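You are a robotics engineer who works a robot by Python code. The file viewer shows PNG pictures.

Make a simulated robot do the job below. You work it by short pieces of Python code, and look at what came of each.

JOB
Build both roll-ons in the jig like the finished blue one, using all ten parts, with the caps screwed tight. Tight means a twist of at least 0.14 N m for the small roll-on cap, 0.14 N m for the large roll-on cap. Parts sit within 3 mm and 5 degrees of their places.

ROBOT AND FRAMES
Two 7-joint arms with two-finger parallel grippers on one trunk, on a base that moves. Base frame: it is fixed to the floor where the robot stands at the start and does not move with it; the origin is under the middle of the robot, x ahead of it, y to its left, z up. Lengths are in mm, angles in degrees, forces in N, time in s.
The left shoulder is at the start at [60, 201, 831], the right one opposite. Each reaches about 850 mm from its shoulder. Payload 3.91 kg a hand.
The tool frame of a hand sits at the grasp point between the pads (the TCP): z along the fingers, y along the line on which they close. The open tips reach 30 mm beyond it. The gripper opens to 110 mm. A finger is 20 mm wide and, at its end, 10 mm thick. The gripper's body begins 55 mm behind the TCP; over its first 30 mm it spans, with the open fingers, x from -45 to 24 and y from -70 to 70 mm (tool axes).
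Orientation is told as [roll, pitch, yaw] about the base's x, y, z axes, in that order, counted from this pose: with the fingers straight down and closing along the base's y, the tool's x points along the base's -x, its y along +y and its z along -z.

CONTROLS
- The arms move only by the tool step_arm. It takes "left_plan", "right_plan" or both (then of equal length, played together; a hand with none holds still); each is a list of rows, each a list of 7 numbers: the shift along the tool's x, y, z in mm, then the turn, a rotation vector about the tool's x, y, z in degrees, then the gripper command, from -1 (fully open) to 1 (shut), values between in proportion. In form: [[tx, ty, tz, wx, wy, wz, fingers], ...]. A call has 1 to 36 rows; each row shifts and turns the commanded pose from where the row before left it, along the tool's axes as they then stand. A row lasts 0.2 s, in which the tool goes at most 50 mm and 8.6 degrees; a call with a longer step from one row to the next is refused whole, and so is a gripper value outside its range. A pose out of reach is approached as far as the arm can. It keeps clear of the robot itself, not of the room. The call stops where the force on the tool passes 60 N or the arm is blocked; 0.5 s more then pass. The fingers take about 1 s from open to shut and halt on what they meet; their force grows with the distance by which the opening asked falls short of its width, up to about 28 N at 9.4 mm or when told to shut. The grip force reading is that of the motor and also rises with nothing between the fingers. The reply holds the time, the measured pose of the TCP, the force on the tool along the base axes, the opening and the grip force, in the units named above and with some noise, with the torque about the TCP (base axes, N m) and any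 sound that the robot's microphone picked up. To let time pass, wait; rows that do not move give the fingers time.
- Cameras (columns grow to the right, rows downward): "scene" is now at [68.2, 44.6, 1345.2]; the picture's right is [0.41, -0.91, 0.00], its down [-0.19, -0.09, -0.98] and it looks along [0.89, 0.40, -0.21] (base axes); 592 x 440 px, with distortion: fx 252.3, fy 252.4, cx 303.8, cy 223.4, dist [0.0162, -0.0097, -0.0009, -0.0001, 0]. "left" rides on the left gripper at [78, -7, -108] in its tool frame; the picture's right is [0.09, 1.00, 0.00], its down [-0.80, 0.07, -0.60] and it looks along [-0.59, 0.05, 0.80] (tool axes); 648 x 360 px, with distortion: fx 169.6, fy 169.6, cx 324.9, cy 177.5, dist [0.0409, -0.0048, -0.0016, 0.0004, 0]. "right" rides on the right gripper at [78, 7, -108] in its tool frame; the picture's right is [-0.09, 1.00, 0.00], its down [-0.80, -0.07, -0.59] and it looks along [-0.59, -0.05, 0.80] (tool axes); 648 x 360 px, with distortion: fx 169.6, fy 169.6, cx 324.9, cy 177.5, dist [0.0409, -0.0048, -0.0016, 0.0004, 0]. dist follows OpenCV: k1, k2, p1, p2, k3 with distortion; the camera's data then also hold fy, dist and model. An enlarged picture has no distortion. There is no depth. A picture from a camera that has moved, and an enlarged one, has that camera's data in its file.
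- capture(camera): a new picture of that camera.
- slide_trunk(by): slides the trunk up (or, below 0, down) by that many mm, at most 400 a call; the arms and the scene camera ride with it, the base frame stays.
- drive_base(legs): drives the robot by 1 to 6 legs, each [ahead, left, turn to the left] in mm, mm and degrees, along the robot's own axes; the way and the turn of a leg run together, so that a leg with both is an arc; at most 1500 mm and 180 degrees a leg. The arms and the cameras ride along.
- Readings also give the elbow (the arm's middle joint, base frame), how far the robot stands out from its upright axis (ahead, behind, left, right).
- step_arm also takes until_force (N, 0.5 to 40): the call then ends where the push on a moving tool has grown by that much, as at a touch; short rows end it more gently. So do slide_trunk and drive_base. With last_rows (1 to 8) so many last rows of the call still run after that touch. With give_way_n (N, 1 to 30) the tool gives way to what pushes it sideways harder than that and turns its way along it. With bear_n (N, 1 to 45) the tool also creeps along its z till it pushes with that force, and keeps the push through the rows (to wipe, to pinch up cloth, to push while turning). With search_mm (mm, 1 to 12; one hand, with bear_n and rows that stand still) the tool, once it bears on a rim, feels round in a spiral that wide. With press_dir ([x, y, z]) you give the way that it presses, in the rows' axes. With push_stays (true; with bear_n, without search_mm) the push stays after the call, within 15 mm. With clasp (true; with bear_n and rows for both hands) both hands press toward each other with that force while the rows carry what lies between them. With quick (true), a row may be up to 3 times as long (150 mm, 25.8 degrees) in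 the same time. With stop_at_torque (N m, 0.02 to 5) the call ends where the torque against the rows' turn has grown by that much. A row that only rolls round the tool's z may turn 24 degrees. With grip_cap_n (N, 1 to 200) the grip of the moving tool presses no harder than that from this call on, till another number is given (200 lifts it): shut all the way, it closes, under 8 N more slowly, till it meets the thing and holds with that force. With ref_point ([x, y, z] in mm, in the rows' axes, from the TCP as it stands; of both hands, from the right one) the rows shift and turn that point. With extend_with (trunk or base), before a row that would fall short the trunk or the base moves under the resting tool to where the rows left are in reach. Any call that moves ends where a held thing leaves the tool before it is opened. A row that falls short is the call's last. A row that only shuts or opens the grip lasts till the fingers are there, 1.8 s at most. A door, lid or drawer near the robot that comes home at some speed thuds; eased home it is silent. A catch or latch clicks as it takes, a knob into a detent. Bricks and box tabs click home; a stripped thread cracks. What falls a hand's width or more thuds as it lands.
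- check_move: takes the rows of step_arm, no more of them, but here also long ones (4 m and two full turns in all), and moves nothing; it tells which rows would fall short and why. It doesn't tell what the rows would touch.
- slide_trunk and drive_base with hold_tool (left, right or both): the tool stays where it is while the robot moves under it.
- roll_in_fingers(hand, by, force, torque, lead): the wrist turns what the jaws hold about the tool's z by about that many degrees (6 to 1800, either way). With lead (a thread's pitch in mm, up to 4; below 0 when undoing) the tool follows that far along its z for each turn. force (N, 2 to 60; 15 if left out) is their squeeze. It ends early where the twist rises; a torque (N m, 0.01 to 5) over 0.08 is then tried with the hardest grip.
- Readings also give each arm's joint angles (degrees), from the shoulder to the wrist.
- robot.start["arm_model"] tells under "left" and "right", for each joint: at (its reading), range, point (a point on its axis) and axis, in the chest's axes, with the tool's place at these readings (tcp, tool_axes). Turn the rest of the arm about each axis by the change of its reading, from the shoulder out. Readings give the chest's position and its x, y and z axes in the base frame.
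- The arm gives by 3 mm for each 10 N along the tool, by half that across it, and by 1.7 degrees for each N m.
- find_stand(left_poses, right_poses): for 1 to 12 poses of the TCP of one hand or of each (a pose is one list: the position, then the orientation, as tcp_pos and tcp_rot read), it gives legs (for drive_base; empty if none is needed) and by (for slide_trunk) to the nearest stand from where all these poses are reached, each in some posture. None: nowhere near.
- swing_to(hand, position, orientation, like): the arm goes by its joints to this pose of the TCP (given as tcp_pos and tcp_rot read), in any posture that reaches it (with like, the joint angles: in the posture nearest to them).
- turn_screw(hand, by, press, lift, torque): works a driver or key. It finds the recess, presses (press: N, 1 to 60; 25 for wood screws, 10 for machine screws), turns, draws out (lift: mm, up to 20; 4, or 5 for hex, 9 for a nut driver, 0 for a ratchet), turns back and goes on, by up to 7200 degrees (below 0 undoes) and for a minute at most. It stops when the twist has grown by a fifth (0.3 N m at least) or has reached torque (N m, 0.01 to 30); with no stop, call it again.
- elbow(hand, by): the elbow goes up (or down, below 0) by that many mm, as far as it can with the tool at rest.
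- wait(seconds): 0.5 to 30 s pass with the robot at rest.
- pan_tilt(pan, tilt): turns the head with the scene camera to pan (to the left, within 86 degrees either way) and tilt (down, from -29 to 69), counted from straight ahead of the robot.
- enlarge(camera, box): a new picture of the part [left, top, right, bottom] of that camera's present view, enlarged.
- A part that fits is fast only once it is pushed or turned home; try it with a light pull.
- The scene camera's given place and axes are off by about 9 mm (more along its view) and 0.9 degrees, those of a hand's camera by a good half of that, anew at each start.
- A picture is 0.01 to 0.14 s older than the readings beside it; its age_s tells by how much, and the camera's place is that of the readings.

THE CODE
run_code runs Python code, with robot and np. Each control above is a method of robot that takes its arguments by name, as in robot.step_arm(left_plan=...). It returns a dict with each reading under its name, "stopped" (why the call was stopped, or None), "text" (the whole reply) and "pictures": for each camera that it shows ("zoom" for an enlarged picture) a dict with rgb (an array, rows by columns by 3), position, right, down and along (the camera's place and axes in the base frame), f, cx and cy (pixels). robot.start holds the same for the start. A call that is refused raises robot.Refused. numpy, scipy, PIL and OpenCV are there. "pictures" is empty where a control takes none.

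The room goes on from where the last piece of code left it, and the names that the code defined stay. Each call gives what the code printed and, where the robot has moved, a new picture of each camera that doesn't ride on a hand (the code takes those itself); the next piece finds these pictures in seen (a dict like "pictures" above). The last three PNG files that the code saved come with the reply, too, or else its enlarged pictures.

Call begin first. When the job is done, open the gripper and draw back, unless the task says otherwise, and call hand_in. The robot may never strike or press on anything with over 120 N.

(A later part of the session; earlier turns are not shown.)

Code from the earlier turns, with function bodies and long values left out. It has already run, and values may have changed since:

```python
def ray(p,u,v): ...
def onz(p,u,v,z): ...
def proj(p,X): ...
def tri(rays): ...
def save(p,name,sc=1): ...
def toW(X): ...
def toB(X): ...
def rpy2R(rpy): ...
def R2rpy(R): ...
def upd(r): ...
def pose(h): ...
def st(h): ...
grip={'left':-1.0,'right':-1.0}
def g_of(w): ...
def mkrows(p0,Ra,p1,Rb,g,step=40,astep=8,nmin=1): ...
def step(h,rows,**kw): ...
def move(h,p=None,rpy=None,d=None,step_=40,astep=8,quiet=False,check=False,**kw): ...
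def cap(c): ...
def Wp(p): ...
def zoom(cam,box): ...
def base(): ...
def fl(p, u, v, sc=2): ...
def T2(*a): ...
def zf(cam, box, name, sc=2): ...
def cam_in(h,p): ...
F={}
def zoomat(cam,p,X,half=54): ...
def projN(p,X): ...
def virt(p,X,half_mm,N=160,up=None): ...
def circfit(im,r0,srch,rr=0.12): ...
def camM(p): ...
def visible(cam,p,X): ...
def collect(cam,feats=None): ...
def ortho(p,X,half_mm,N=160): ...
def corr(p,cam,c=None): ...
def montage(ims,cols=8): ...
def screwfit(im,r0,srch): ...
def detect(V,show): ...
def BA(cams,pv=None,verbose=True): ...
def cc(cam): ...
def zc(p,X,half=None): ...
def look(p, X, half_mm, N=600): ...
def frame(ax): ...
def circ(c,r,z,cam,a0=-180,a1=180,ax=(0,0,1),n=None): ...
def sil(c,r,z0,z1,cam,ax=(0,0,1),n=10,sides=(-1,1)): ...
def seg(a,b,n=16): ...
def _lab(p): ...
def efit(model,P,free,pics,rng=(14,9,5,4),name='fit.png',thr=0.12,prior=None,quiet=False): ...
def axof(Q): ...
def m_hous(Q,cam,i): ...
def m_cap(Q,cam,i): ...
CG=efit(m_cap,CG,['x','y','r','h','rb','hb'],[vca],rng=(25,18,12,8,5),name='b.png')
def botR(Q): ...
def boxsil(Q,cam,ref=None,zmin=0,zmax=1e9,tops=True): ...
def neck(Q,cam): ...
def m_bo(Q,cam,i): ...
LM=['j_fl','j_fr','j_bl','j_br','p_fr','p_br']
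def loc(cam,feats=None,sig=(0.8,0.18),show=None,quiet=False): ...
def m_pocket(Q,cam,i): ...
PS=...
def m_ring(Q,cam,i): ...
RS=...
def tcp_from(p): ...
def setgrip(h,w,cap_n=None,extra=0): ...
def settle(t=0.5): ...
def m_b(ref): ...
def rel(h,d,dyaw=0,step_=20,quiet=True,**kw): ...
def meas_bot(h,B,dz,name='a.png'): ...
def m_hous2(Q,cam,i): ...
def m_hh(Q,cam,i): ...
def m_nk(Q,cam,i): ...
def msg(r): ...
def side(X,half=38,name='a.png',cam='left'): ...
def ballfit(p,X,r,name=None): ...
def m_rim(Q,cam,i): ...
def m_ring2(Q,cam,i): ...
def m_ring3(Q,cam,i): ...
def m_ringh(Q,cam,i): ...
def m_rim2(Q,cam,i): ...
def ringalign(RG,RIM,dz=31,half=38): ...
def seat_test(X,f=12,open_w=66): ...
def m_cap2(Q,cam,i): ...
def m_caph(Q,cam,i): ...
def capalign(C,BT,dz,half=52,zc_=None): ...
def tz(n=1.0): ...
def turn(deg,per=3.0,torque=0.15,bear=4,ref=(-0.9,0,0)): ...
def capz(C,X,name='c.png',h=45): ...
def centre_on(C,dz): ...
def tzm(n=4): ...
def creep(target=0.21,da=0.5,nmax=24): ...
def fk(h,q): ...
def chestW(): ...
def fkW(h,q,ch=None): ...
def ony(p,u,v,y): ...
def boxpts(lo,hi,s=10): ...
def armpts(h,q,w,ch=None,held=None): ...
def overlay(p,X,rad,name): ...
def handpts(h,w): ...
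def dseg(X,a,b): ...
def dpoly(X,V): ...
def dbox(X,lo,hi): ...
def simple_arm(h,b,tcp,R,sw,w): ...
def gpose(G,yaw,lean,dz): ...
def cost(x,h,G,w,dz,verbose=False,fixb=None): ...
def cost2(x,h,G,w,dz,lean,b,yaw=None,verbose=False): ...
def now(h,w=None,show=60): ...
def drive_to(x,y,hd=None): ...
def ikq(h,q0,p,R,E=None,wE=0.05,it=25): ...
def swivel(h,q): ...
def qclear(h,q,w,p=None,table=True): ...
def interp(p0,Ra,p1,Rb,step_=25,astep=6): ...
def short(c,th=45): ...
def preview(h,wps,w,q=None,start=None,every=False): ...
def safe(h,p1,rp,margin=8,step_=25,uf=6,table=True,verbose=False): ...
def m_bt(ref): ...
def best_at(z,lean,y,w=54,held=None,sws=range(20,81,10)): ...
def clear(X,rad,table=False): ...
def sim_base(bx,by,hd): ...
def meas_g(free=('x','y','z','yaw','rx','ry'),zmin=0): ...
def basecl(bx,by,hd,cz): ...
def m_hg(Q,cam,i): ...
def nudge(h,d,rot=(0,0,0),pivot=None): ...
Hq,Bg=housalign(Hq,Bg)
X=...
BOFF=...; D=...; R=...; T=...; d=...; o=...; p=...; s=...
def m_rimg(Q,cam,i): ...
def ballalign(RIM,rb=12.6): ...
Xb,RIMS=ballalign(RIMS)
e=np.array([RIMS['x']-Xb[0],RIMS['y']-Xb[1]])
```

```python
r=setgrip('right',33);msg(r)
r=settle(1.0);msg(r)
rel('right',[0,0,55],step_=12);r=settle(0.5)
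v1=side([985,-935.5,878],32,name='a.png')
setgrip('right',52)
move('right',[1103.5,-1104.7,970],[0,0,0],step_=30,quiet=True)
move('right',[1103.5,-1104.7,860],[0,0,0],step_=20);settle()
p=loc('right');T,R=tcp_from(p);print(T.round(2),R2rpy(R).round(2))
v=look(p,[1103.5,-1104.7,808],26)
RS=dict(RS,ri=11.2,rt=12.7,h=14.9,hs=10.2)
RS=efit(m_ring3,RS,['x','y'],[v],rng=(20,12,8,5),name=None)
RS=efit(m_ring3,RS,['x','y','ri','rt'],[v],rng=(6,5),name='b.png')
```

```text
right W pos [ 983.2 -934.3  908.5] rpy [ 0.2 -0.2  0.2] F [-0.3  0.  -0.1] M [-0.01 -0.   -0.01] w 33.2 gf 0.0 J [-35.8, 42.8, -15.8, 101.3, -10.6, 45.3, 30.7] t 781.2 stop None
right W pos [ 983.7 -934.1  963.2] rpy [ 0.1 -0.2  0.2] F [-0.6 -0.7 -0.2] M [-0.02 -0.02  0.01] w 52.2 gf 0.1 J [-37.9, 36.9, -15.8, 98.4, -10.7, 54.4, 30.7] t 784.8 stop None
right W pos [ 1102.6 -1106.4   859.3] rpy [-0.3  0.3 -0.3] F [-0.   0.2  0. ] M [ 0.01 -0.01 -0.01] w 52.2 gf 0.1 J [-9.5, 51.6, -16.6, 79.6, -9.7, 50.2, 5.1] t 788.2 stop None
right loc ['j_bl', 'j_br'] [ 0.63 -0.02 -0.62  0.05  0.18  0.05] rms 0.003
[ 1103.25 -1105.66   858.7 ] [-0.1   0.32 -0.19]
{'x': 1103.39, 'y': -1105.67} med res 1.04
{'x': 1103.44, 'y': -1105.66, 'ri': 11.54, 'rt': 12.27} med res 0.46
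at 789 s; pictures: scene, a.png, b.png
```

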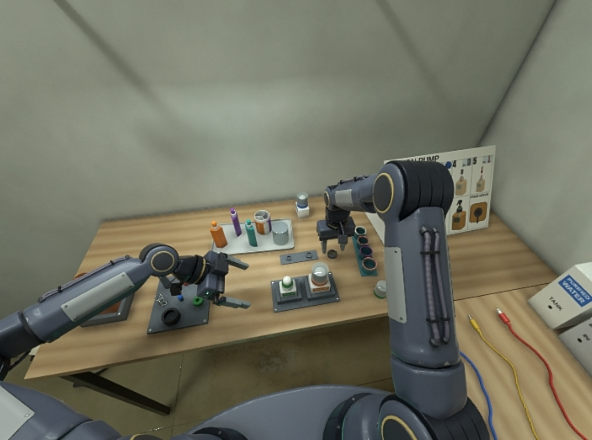

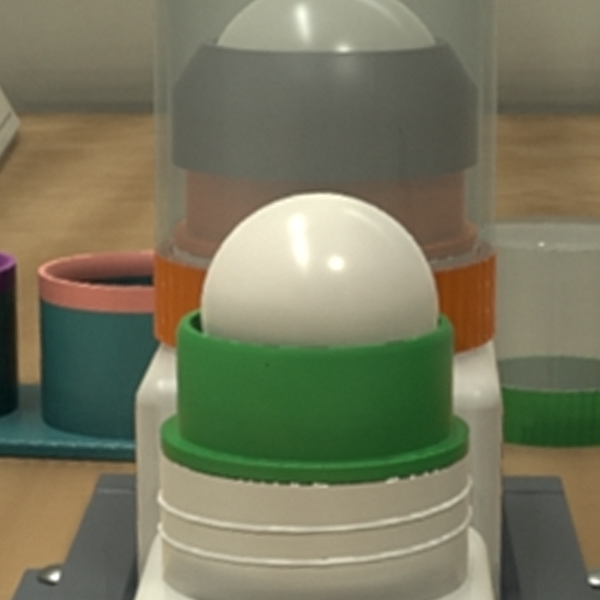

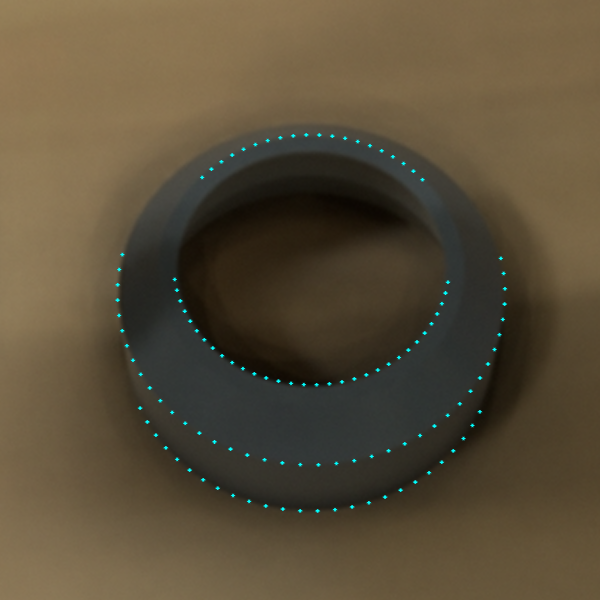

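```python
RS.update(ri=11.3,rt=12.7)
p0,Ra=pose('right')
move('right',p0+[RS['x']-T[0],RS['y']-T[1],-20],rpy2R([0.15,-0.3,0.2])@rpy2R([0,0,0]).T@Ra,step_=8,quiet=True,until_force=4)
r=rel('right',[0,0,-14],step_=1,until_force=2.5,quiet=False)
rel('right',[0,0,2.0]);settle()
p=cc('right');T,R=tcp_from(p);print(T.round(2),R2rpy(R).round(2))
v=look(p,[RS['x'],RS['y'],808],26)
RSq=efit(m_ring3,RS,['x','y','z'],[v],rng=(20,12,8,5),name='c.png',prior=dict(z=0.3))
if abs(RSq['x']-T[0])<1.8 and abs(RSq['y']-T[1])<2.5:
    setgrip('right',0,cap_n=20,extra=1)
    r=rel('right',[0,0,135],step_=20);msg(r)
    move('right',[985,-935.2,967],[0,0,0],step_=25,quiet=True)
    move('right',[985,-935.2,930],[0,0,0],step_=10);settle()
    RIMS.update(df=13.2)
    def m_ringh(Q,cam,i):
        c=[Q['x'],Q['y'],Q['z']];ax=axof(Q)
        if i==0: return [circ(c,Q['ri'],Q['h'],cam,-70,70,ax),circ(c,Q['r'],0,cam,-55,55,ax)]
        return sil(c,Q['r'],1,Q['hs']-1,cam,ax)+[circ(c,Q['r'],0,cam,48,80,ax,n=6),circ(c,Q['r'],0,cam,-80,-48,ax,n=6)]
    RG,RIMS=ringalign(RSq,RIMS,dz=33,half=40)
```

```text
STOPPED stopped in row 11 (right hand): the force on the tool changed by as much as was asked; the commanded pose now lies on the row's line, as far along as the tool got
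right W pos [ 1103.1 -1107.2   829.8] rpy [-0.3  0.3 -0.3] F [ 0.7 -0.3  0.2] M [-0.03 -0.03  0.03] w 52.2 gf 0.0 J [-8.3, 54.8, -16.4, 79.5, -9.6, 46.9, 5.1] t 793.0 stop stopped in row 11 (right hand): the force on the tool changed by as much as was asked; the commanded pose now lies on the row's line, as far along as the tool got
[ 1103.07 -1105.89   832.02] [-0.37  0.2  -0.21]
{'x': 1104.16, 'y': -1106.33, 'z': 798.61} med res 0.75
right W pos [ 1103.4 -1104.5   831.8] rpy [ 0.  -0.1  0.1] F [0.6 0.7 1.5] M [0.05 0.   0.01] w 33.1 gf 16.9 J [-8.1, 54.3, -16.2, 79.8, -9.7, 46.6, 4.6] t 795.9 stop None
right W pos [ 985.2 -934.7  927.9] rpy [-0.2  0.1  0.2] F [-0.   1.5  0.1] M [ 0.   -0.01  0.  ] w 33.1 gf 17.0 J [-35.9, 40.7, -14.8, 99.7, -11.7, 49.4, 31.6] t 801.2 stop None
right loc ['j_fl', 'j_fr', 'j_bl', 'p_br'] [-0.05 -0.58  0.1   0.12 -0.05 -0.03] rms 0.087
left loc ['j_fl', 'j_bl'] [ 0.76  0.56  0.24 -0.14  0.18  0.04] rms 0.005
tcp [ 985.77 -935.32  929.67] [-0.23  0.12  0.13]
{'x': 986.53, 'y': -935.47, 'z': 896.05, 'tx': 0.08, 'h': 14.17, 'r': 16.48} med res 0.31
{'x': 985.28, 'y': -935.17, 'z': 876.47} med res 0.32
at 802 s; pictures: scene, c.png, a.png, b.png
```

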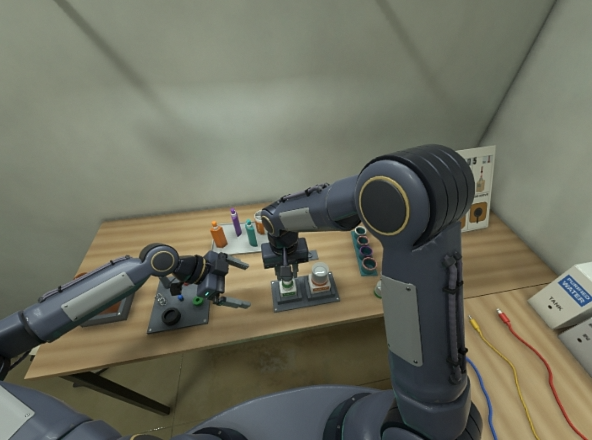

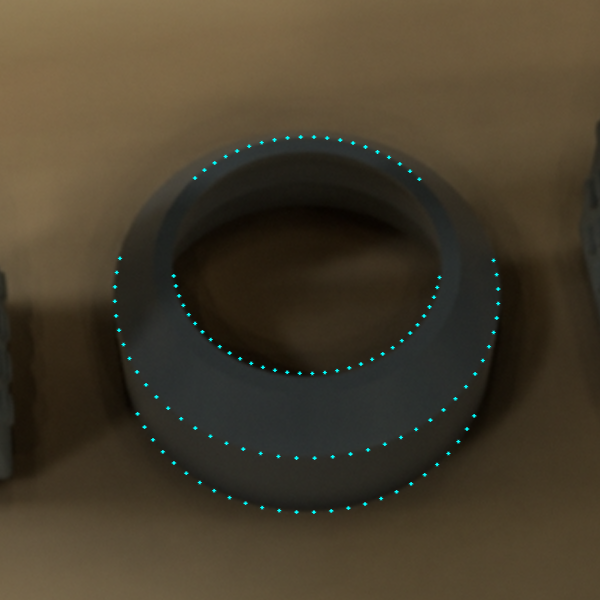

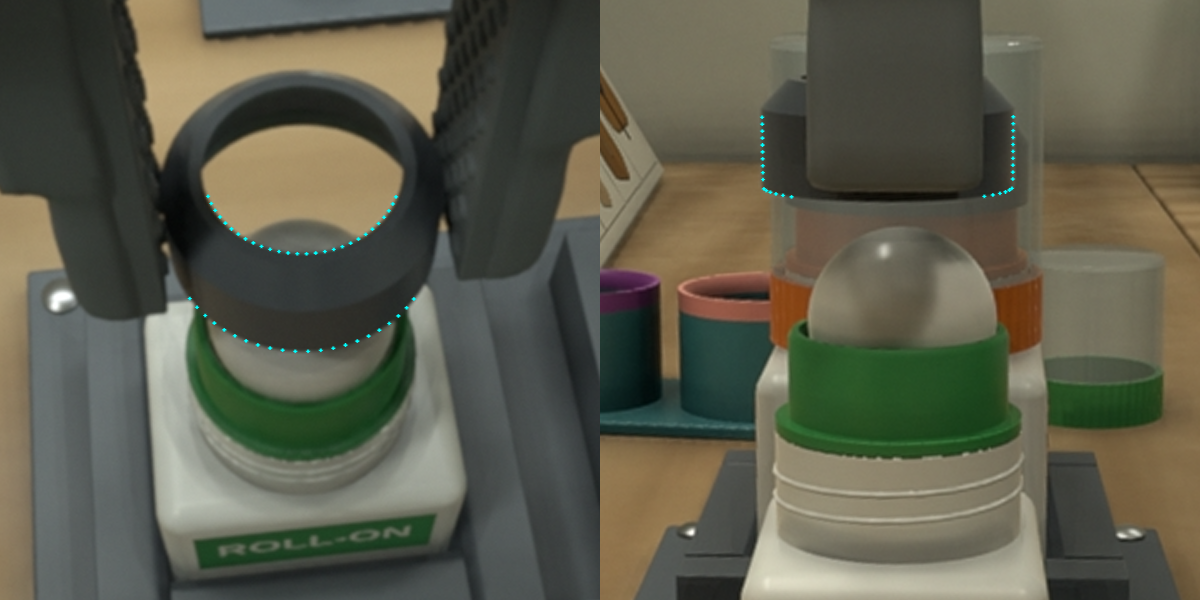

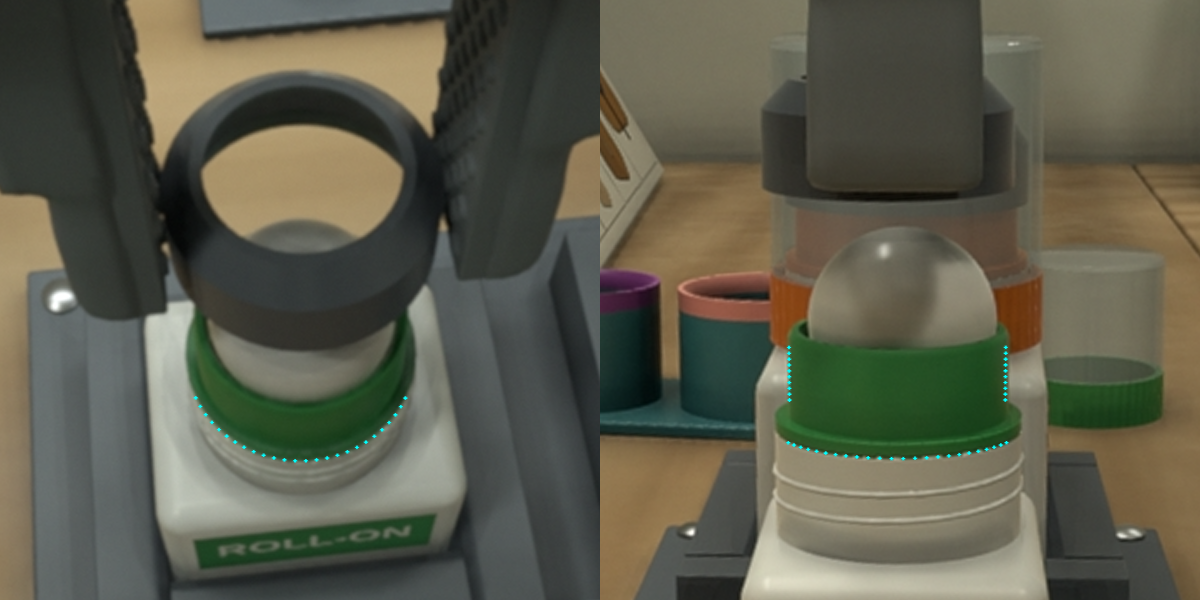

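```python
nudge('right',[RIMS['x']-RG['x']-0.1,RIMS['y']-RG['y'],0])
rel('right',[0,0,-15],step_=4,until_force=3);settle()
RG,RIMS=ringalign(RG,RIMS,dz=33.5,half=34)
e=np.array([RIMS['x']-RG['x'],RIMS['y']-RG['y']]);print(e)
if np.abs(e).max()<1.2:
    if np.abs(e).max()>0.3: nudge('right',[e[0],e[1],0])
    r=rel('right',[0,0,-17],step_=1.0,until_force=7,quiet=False);msg(r)
    v1=side([985,-935.5,876],32,name='c.png')
```

```text
right loc ['j_fl', 'j_fr', 'p_br'] [-0.57 -0.04 -0.76 -0.   -0.08 -0.06] rms 0.026
left loc ['j_fl', 'j_bl'] [ 0.79  0.51  0.39 -0.15  0.18  0.05] rms 0.008
tcp [ 984.57 -934.09  915.51] [-0.31  0.05  0.13]
{'x': 985.48, 'y': -934.3, 'z': 881.85, 'tx': 0.1, 'h': 14.09, 'r': 16.59} med res 0.27
{'x': 985.26, 'y': -934.94, 'z': 876.48} med res 0.47
[-0.22666054 -0.64207577]
STOPPED stopped in row 16 (right hand): the force on the tool changed by as much as was asked; the commanded pose now lies on the row's line, as far along as the tool got
right W pos [ 983.6 -934.5  902.8] rpy [-0.2  0.   0.2] F [-0.3  0.8  2. ] M [ 0.01 -0.02  0.  ] w 33.1 gf 16.7 J [-35.0, 43.6, -14.8, 100.9, -11.8, 45.1, 31.8] t 809.0 stop stopped in row 16 (right hand): the force on the tool changed by as much as was asked; the commanded pose now lies on the row's line, as far along as the tool got
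MSG: ['heard: snap', "stopped in row 16 (right hand): the force on the tool changed by as much as was asked; the commanded pose now lies on the row's line, as far along as the tool got"]
at 809 s; pictures: scene, a.png, b.png, c.png
```

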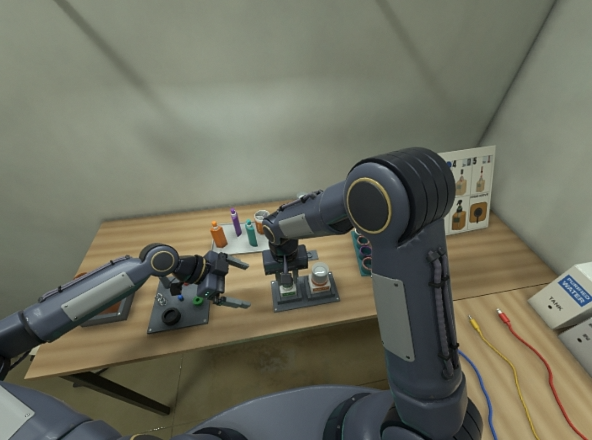

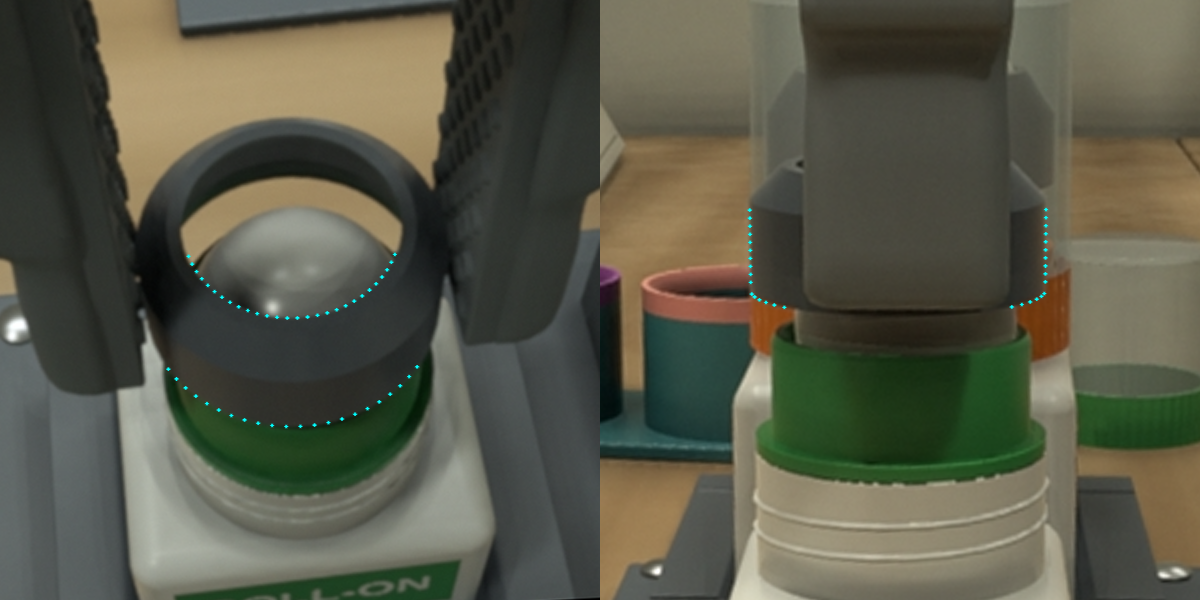

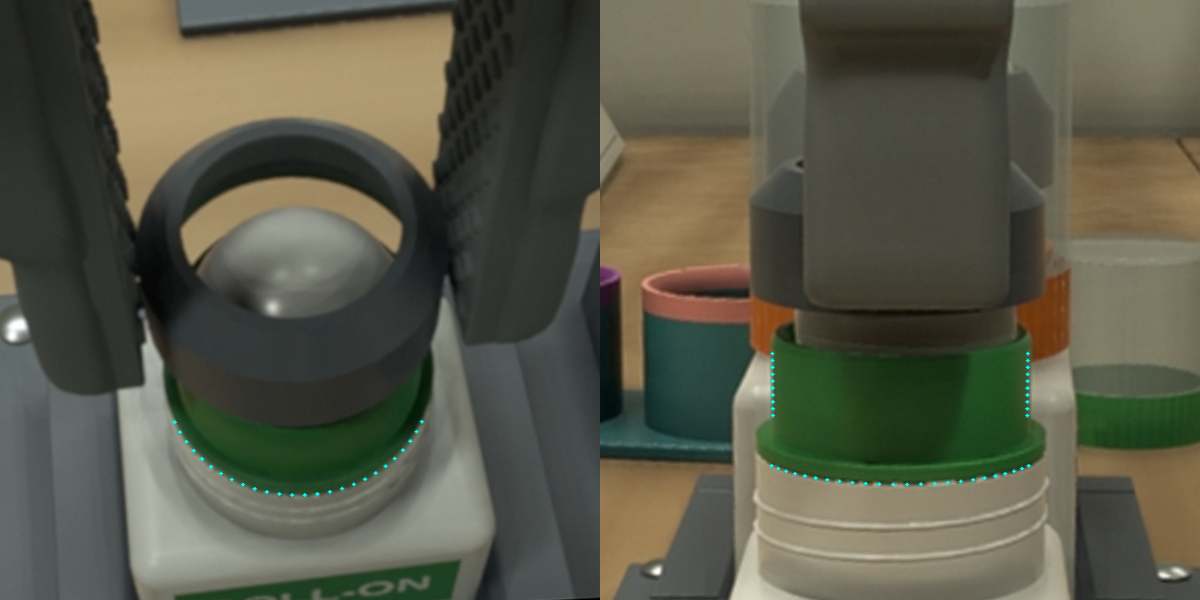

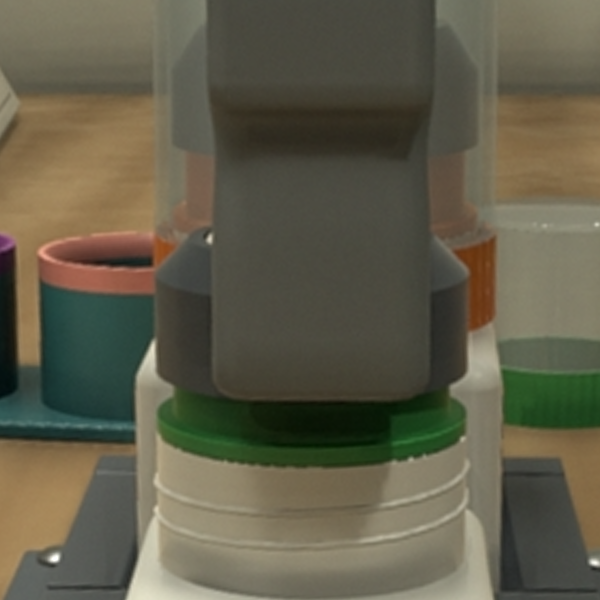

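```python
seat_test([985,-935.5,872],f=12,open_w=50)
setgrip('right',60)
move('right',[935.3,-1214.9,965],[0,0,0],step_=30,quiet=True)
move('right',[935.3,-1214.9,895],[0,0,0],step_=20);settle()
p=loc('right');T,R=tcp_from(p);print(T.round(2),R2rpy(R).round(2))
v=look(p,[935.3,-1214.9,822],36)
CG.update(hb=10)
CG=efit(m_cap2,CG,['x','y'],[v],rng=(20,12,8,5),name='b.png')
```

```text
right W pos [ 983.8 -934.4  902.5] rpy [-0.2  0.   0.1] F [-0.9 -0.6 11.5] M [-0.06  0.03  0.01] w 33.1 gf 16.6 J [-35.0, 43.8, -14.8, 100.8, -11.8, 45.0, 31.8] t 810.1 stop None
right W pos [ 984.7 -935.1  906.9] rpy [-0.2  0.1  0.1] F [ 0.2  1.4 -0.5] M [ 0.01 -0.02  0.02] w 33.1 gf 17.4 J [-35.1, 43.3, -14.8, 100.7, -11.8, 45.7, 31.7] t 811.6 stop None
STOPPED stopped in row 6 (right hand): the force on the tool changed by as much as was asked; the commanded pose now lies on the row's line, as far along as the tool got
right W pos [ 983.1 -933.8  902.9] rpy [-0.2  0.1  0.1] F [ 0.6  0.2 -0.6] M [-0.02 -0.02 -0.01] w 33.1 gf 16.9 J [-35.0, 43.6, -14.8, 100.9, -11.8, 45.2, 31.8] t 813.4 stop stopped in row 6 (right hand): the force on the tool changed by as much as was asked; the commanded pose now lies on the row's line, as far along as the tool got
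MSG: ["stopped in row 6 (right hand): the force on the tool changed by as much as was asked; the commanded pose now lies on the row's line, as far along as the tool got"]
right W pos [ 984.1 -935.8  904.3] rpy [ 0.2 -0.1 -0.3] F [-0.7 -0.   1. ] M [0.01 0.   0.  ] w 49.9 gf 0.1 J [-34.7, 43.5, -14.7, 100.9, -11.5, 45.0, 31.8] t 814.1 stop None
right W pos [ 984.2 -934.   963.6] rpy [ 0.2  0.  -0.3] F [0.6 0.3 0.3] M [ 0.01 -0.01  0.  ] w 60.1 gf 0.2 J [-37.0, 37.0, -14.6, 98.2, -11.3, 54.7, 31.8] t 816.2 stop None
right W pos [  935.9 -1215.7   893.7] rpy [ 0.4 -0.3  0.1] F [ 0.5  0.4 -0.6] M [-0.04  0.   -0.05] w 60.1 gf 0.0 J [-2.8, 24.6, -23.9, 113.5, -14.6, 37.9, -8.2] t 820.5 stop None
right loc ['j_fl', 'j_fr', 'j_br'] [ 2.48  0.99 -0.54 -0.07  0.04  0.02] rms 0.048
[  936.84 -1215.11   894.33] [ 0.3  -0.35  0.15]
{'x': 936.4, 'y': -1213.42} med res 0.48
at 821 s; pictures: scene, a.png, b.png
```

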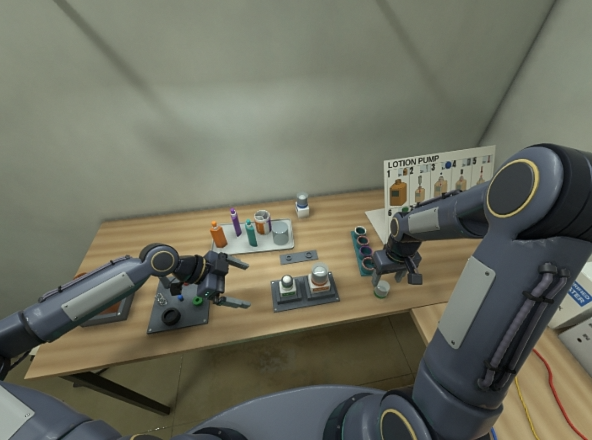

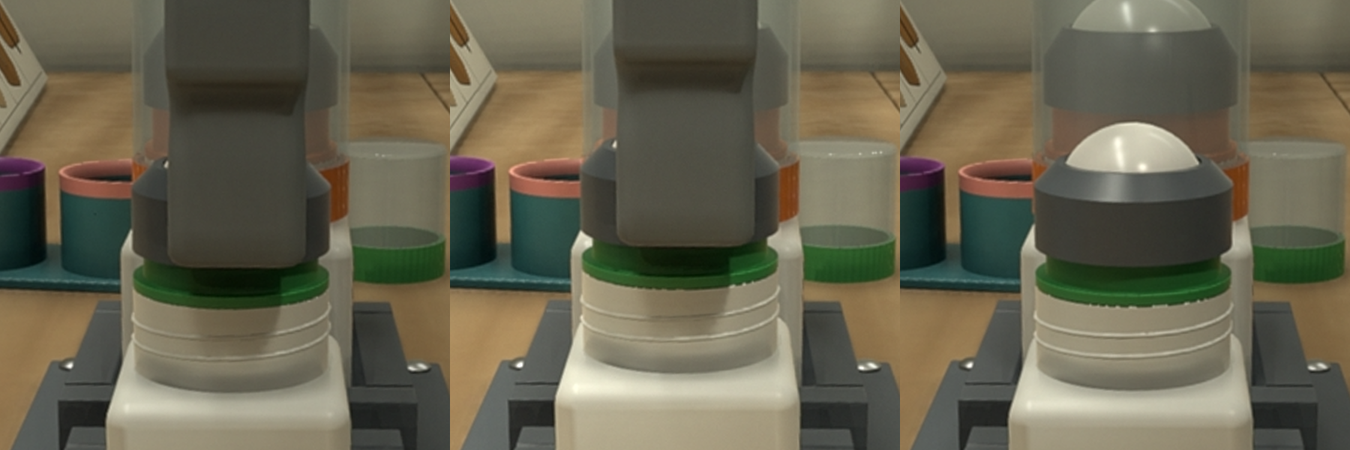

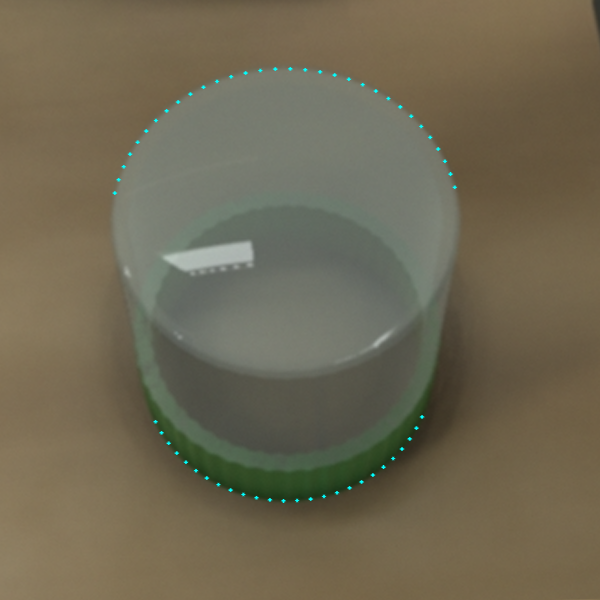

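```python
p0,Ra=pose('right')
move('right',p0+[CG['x']-T[0]+0.6,CG['y']-T[1],845.5-T[2]],rpy2R([-0.3,0.3,0])@rpy2R([0,0,0]).T@Ra,step_=8,quiet=True,until_force=4);settle()
p=loc('right');T,R=tcp_from(p);print(T.round(2),R2rpy(R).round(2))
v=look(p,[CG['x'],CG['y'],822],36)
CG=efit(m_cap2,CG,['x','y'],[v],rng=(20,12,8,5),name='c.png')
if abs(CG['x']-T[0])<3 and abs(CG['y']-T[1])<3:
    nudge('right',[CG['x']-T[0]+0.6,CG['y']-T[1],0])
    setgrip('right',0,cap_n=20,extra=1)
    r=rel('right',[0,0,145],step_=20);msg(r)
    move('left',[985,-778,915],[0,-45,-90],quiet=True)
    move('right',[985,-935.4,990],[0,0,0],step_=25,quiet=True)
    move('right',[985,-935.4,942],[0,0,0],step_=10);settle()
    Cg,Bg=capalign(CG,dict(Bg,z=805.8),46,zc_=880,half=52)
```

```text
right loc ['j_fr'] [ 1.38  1.32 -0.78 -0.14  0.31  0.16] rms 0.016
[  936.63 -1214.11   845.74] [ 0.07 -0.22  0.2 ]
{'x': 936.1, 'y': -1214.24} med res 0.72
right W pos [  937.2 -1213.2   845.7] rpy [-0.3  0.1  0.1] F [ 0.   1.8 -0.5] M [-0.02  0.03  0.  ] w 38.0 gf 17.7 J [-0.1, 32.2, -23.4, 114.1, -14.1, 29.7, -8.0] t 826.5 stop None
right W pos [ 984.7 -935.8  941.7] rpy [ 0.1  0.  -0.2] F [-0.2  0.2  1. ] M [ 0.   -0.01 -0.01] w 38.0 gf 17.8 J [-35.3, 39.2, -13.9, 99.2, -12.1, 51.3, 31.9] t 833.9 stop None
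right loc ['j_fl', 'j_fr', 'p_br'] [ 0.17 -0.07 -0.59  0.03 -0.11  0.06] rms 0.065
left loc ['j_fl', 'j_bl'] [-0.03  0.1   0.45 -0.06 -0.02  0.04] rms 0.015
tcp [ 986.26 -936.6   940.05] [-0.48  0.28 -0.22]
{'x': 985.28, 'y': -936.82, 'z': 893.79, 'tx': 0.63} med res 0.52
{'x': 985.32, 'y': -935.1} med res 0.28
at 834 s; pictures: scene, c.png, a.png, b.png
```

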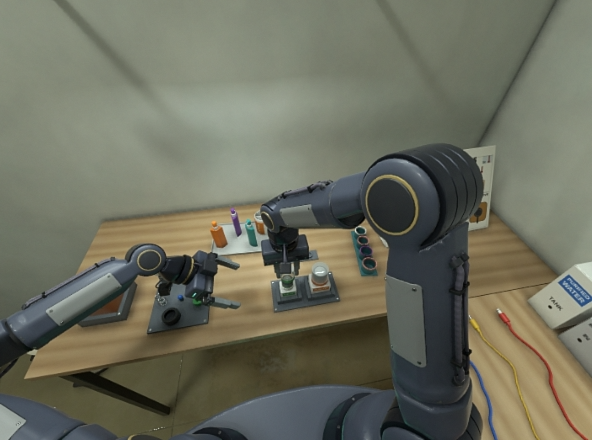

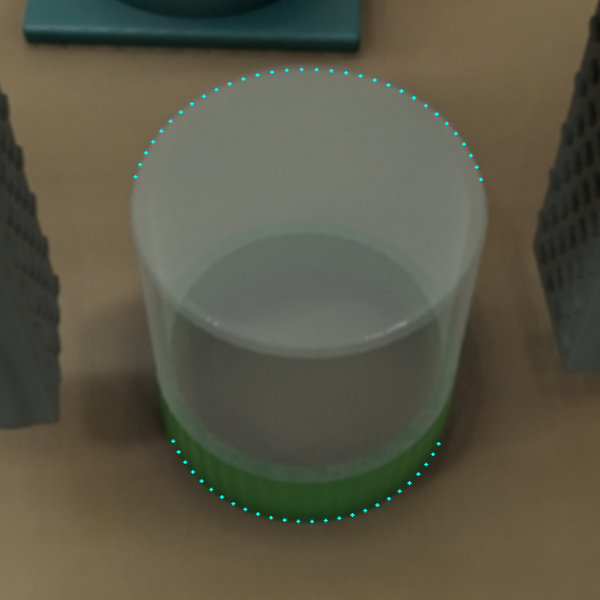

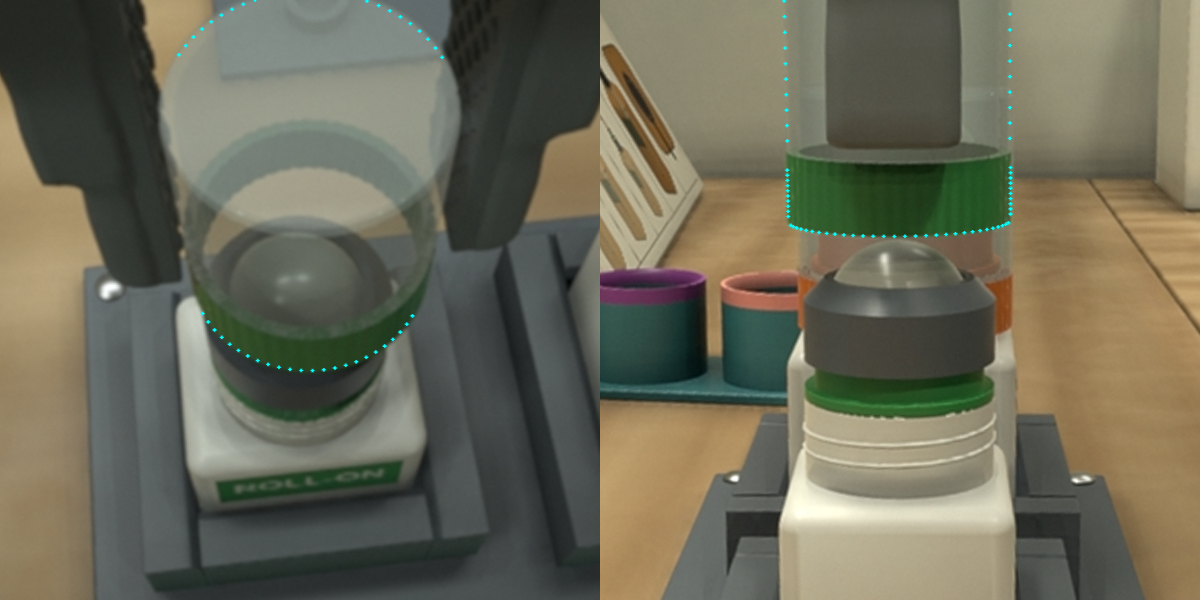

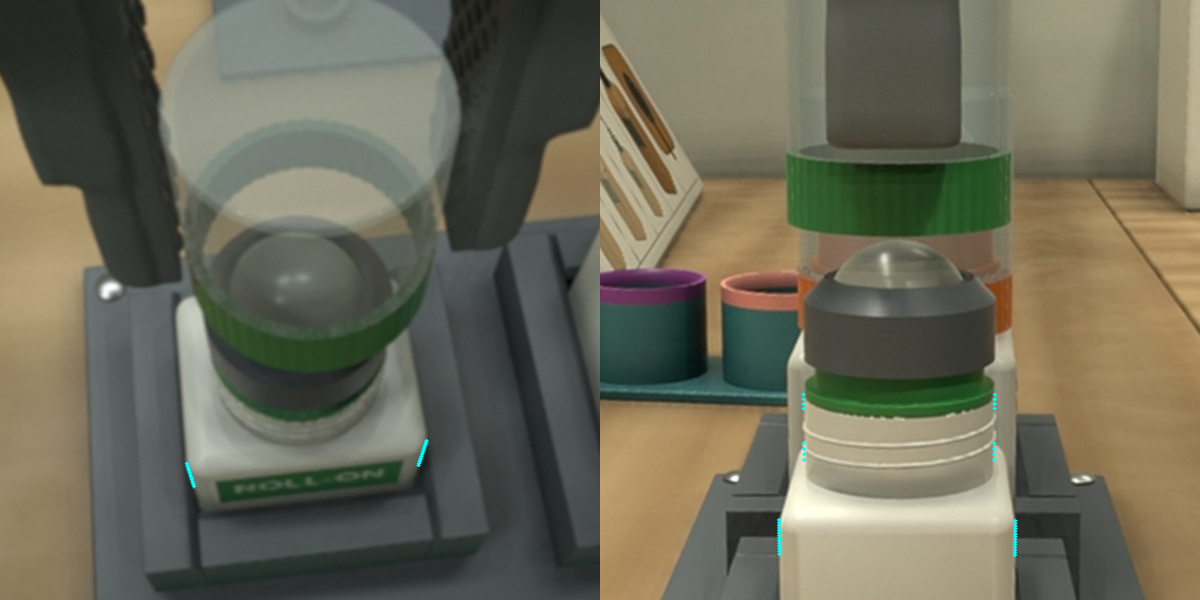

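```python
Cg['hb']=12
nudge('right',[Bg['x']-Cg['x'],Bg['y']-Cg['y'],-7],(0.35,-0.45,0),(0,0,-46))
for i in range(3):
    Cg,Bg=capalign(Cg,Bg,46.2,zc_=875,half=50)
    e=np.array([PS['x']*0.5+Bg['x']*0.5-Cg['x'],PS['y']*0.5+Bg['y']*0.5-Cg['y']]);print('err',e)
    if np.abs(e).max()>1.6: break
    if np.abs(e).max()>0.25: nudge('right',[e[0],e[1],0])
    r=rel('right',[0,0,[-12,-12,-14][i]],step_=1.0,until_force=4.5,quiet=False);msg(r)
    if r['stopped']: break
Cg,Bg=capalign(Cg,Bg,46.2,zc_=870,half=50)
```

```text
right loc ['j_fl', 'j_fr', 'p_br'] [ 0.31  0.26 -0.45 -0.03 -0.04 -0.08] rms 0.055
left loc ['j_fl', 'j_bl'] [-0.01  0.15  0.35 -0.07 -0.02  0.06] rms 0.013
tcp [ 986.14 -936.65  933.04] [ 0.04 -0.35 -0.21]
{'x': 985.63, 'y': -936.6, 'z': 886.89, 'tx': 0.3} med res 0.57
{'x': 985.29, 'y': -935.07} med res 0.26
err [-0.18880674  1.24217258]
right W pos [ 985.6 -933.   921. ] rpy [ 0.2 -0.3 -0.2] F [ 0.2  0.8 -0.1] M [ 0.   -0.02  0.01] w 38.0 gf 17.2 J [-35.0, 41.4, -14.0, 100.4, -12.3, 47.5, 32.5] t 839.8 stop None
right loc ['j_fl', 'j_fr', 'p_br'] [ 0.   -0.16 -1.1   0.06 -0.08 -0.08] rms 0.053
left loc ['j_fl', 'j_bl'] [-0.05  0.12  0.44 -0.07 -0.03  0.03] rms 0.014
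tcp [ 985.7  -934.74  920.7 ] [ 0.06 -0.27 -0.23]
{'x': 985.05, 'y': -934.71, 'z': 874.59, 'tx': 0.64} med res 0.61
{'x': 985.37, 'y': -935.01} med res 0.24
err [ 0.42965905 -0.61284777]
right W pos [ 986.2 -935.5  908.6] rpy [ 0.1 -0.3 -0.2] F [-0.4 -0.3  0. ] M [-0.   -0.03 -0.02] w 38.0 gf 17.5 J [-34.5, 42.7, -14.1, 100.9, -12.4, 45.6, 32.4] t 843.5 stop None
right loc ['j_fl', 'j_fr'] [-0.52  0.47 -0.76 -0.03 -0.2  -0.07] rms 0.01
left loc ['j_fl', 'j_bl'] [-0.04  0.12  0.44 -0.07 -0.03  0.05] rms 0.015
tcp [ 985.71 -935.09  908.91] [-0.   -0.34 -0.21]
{'x': 985.21, 'y': -935.06, 'z': 862.89, 'tx': 0.21} med res 0.59
{'x': 985.78, 'y': -935.12} med res 0.25
err [ 0.47395359 -0.32427821]
STOPPED stopped in row 9 (right hand): the force on the tool changed by as much as was asked; the commanded pose now lies on the row's line, as far along as the tool got
right W pos [ 985.5 -935.7  903.3] rpy [ 0.2 -0.3 -0.2] F [ 1.   0.2 -0.4] M [ 0.02 -0.01  0.01] w 38.0 gf 17.4 J [-34.1, 43.5, -14.1, 101.0, -12.5, 44.7, 32.4] t 846.8 stop stopped in row 9 (right hand): the force on the tool changed by as much as was asked; the commanded pose now lies on the row's line, as far along as the tool got
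MSG: ["stopped in row 9 (right hand): the force on the tool changed by as much as was asked; the commanded pose now lies on the row's line, as far along as the tool got"]
right loc ['j_fl', 'j_fr'] [ 0.44  0.64 -0.99 -0.04  0.02 -0.07] rms 0.016
left loc ['j_fl', 'j_bl'] [-0.03  0.13  0.42 -0.07 -0.02  0.03] rms 0.013
tcp [ 986.29 -935.58  902.78] [ 0.12 -0.35 -0.18]
{'x': 985.71, 'y': -935.46, 'z': 856.49, 'tx': 0.77} med res 0.79
{'x': 986.04, 'y': -935.52} med res 0.3
at 847 s; pictures: scene, a.png, b.png
```

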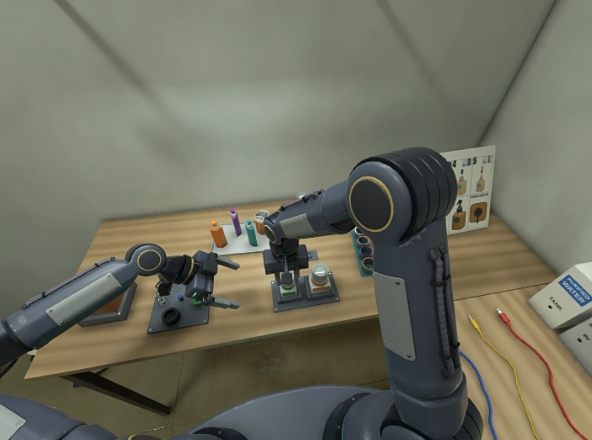

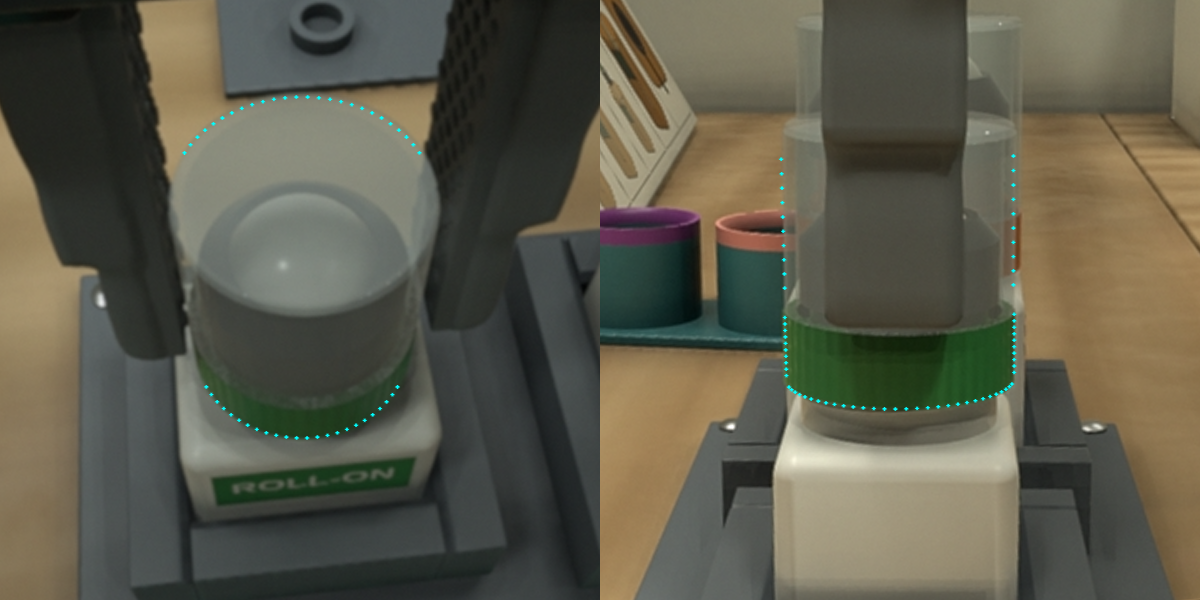

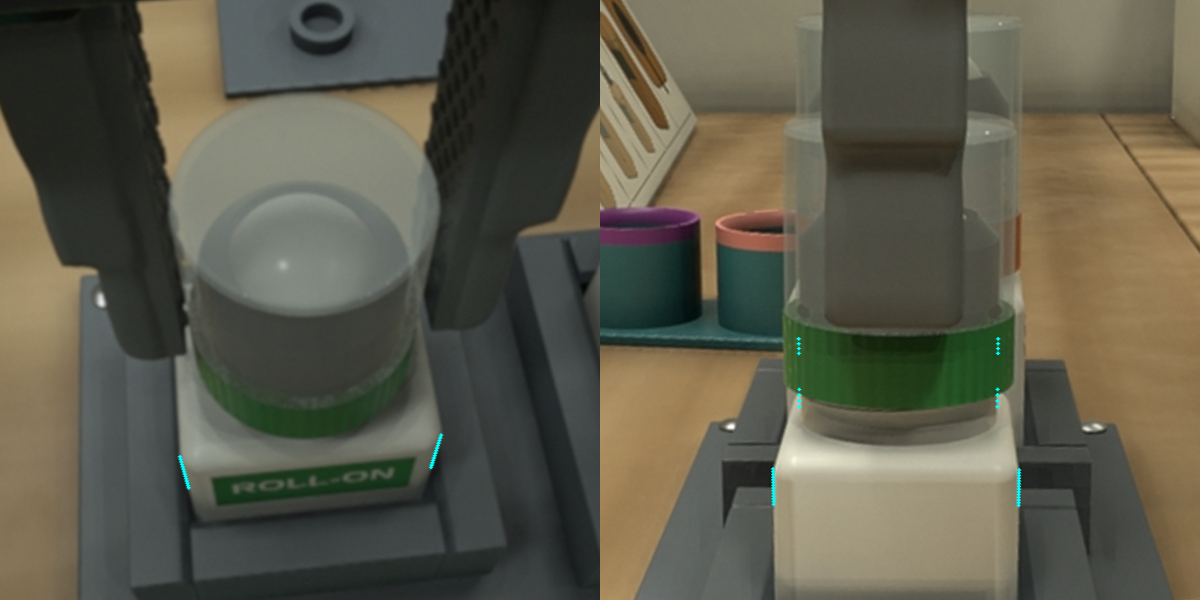

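```python
print(pose('right')); print(grip); print(Cg)
st('right')
```

```text
(array([ 985.46864889, -935.65587267,  903.3       ]), array([[-0.9999802 ,  0.00347235,  0.00524808],
       [ 0.0034906 ,  0.99998788,  0.00347235],
       [-0.00523596,  0.0034906 , -0.9999802 ]]))
{'left': -1.0, 'right': 1.0}
{'x': 985.7131111014922, 'y': -935.4622380585159, 'z': 856.4850999390442, 'r': 19.01062399634802, 'rb': 19.135505469924713, 'h': 41.52623933177892, 'hb': 12, 'tx': 0.7745321809216156, 'ty': 0}
right W pos [ 985.5 -935.7  903.3] rpy [ 0.2 -0.3 -0.2] F [ 1.   0.2 -0.4] M [ 0.02 -0.01  0.01] w 38.0 gf 17.4 J [-34.1, 43.5, -14.1, 101.0, -12.5, 44.7, 32.4] t 846.8 stop stopped in row 9 (right hand): the force on the tool changed by as much as was asked; the commanded pose now lies on the row's line, as far along as the tool got
at 847 s; pictures: none, as the robot has not moved
```

```python
for i in range(3):
    r=turn(45 if i<2 else 42,ref=(0.4,0,0))
    if r['stopped']: break
Cg=capz(Cg,[985,-935.5,868]); print(Cg)
```

```text
right W pos [ 986.9 -935.   901.8] rpy [  0.1   0.2 -45.1] F [-0.2 -1.1  4.4] M [-0.11  0.05  0.04] w 38.0 gf 18.0 J [-41.9, 45.8, -25.2, 100.6, -0.7, 44.3, 67.7] t 850.1 stop None
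right W pos [ 986.4 -934.7  901.4] rpy [  0.1   0.  -90.1] F [-2.5  0.8  1.9] M [0.02 0.21 0.04] w 38.0 gf 17.4 J [-49.8, 49.2, -36.5, 100.7, 11.7, 44.8, 102.7] t 853.5 stop None
right W pos [ 986.8 -934.7  900.9] rpy [-1.000e-01  1.000e-01 -1.324e+02] F [-1.6 -0.1  5.4] M [0.01 0.08 0.02] w 38.0 gf 17.7 J [-55.9, 53.7, -46.5, 100.6, 24.0, 47.1, 135.2] t 856.6 stop None
{'x': 986.24, 'z': 854.7, 'tx': 0.1} med res 0.26
{'x': 986.2401824346098, 'y': -935.4622380585159, 'z': 854.6971649835826, 'r': 19.01062399634802, 'rb': 19.135505469924713, 'h': 41.52623933177892, 'hb': 12, 'tx': 0.09721707389249219, 'ty': 0}
at 857 s; pictures: scene, c.png
```

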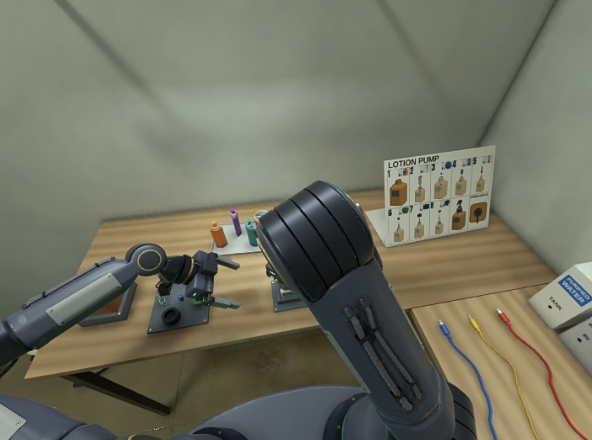

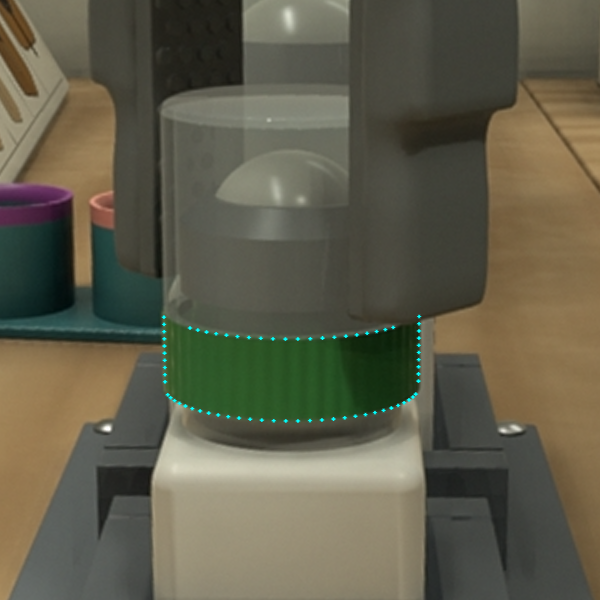

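```python
setgrip('right',54)
r=step('right',[[0,0,-1,0,0,0,grip['right']]]+[[0,0,0,0,0,-132/9,grip['right']]]*9);msg(r);st('right')
C2,T=centre_on(Cg,46);print(C2,T)
```

```text
right W pos [ 987.  -934.8  900.9] rpy [ 0.000e+00  1.000e-01 -1.324e+02] F [0.5 0.7 0.3] M [ 0.   -0.01 -0.02] w 54.1 gf 0.0 J [-56.1, 53.7, -46.6, 100.7, 23.9, 47.1, 135.3] t 857.8 stop None
right W pos [ 986.8 -934.8  900.9] rpy [-0.1 -0.1  0.1] F [-0.5 -0.4 -0.2] M [ 0.04  0.02 -0.01] w 54.1 gf 0.0 J [-34.1, 43.8, -14.2, 100.8, -12.5, 44.8, 32.1] t 860.3 stop None
{'x': 985.95, 'y': -935.46} med res 1.0
tcp [ 986.41 -935.65  900.73] [-0.26 -0.05  0.09]
{'x': 985.9490239246313, 'y': -935.4633459121563, 'z': 854.6971649835826, 'r': 19.01062399634802, 'rb': 19.135505469924713, 'h': 41.52623933177892, 'hb': 12, 'tx': 0.09721707389249219, 'ty': 0} [ 986.40658891 -935.65147773  900.72585706]
at 860 s; pictures: scene, a.png
```

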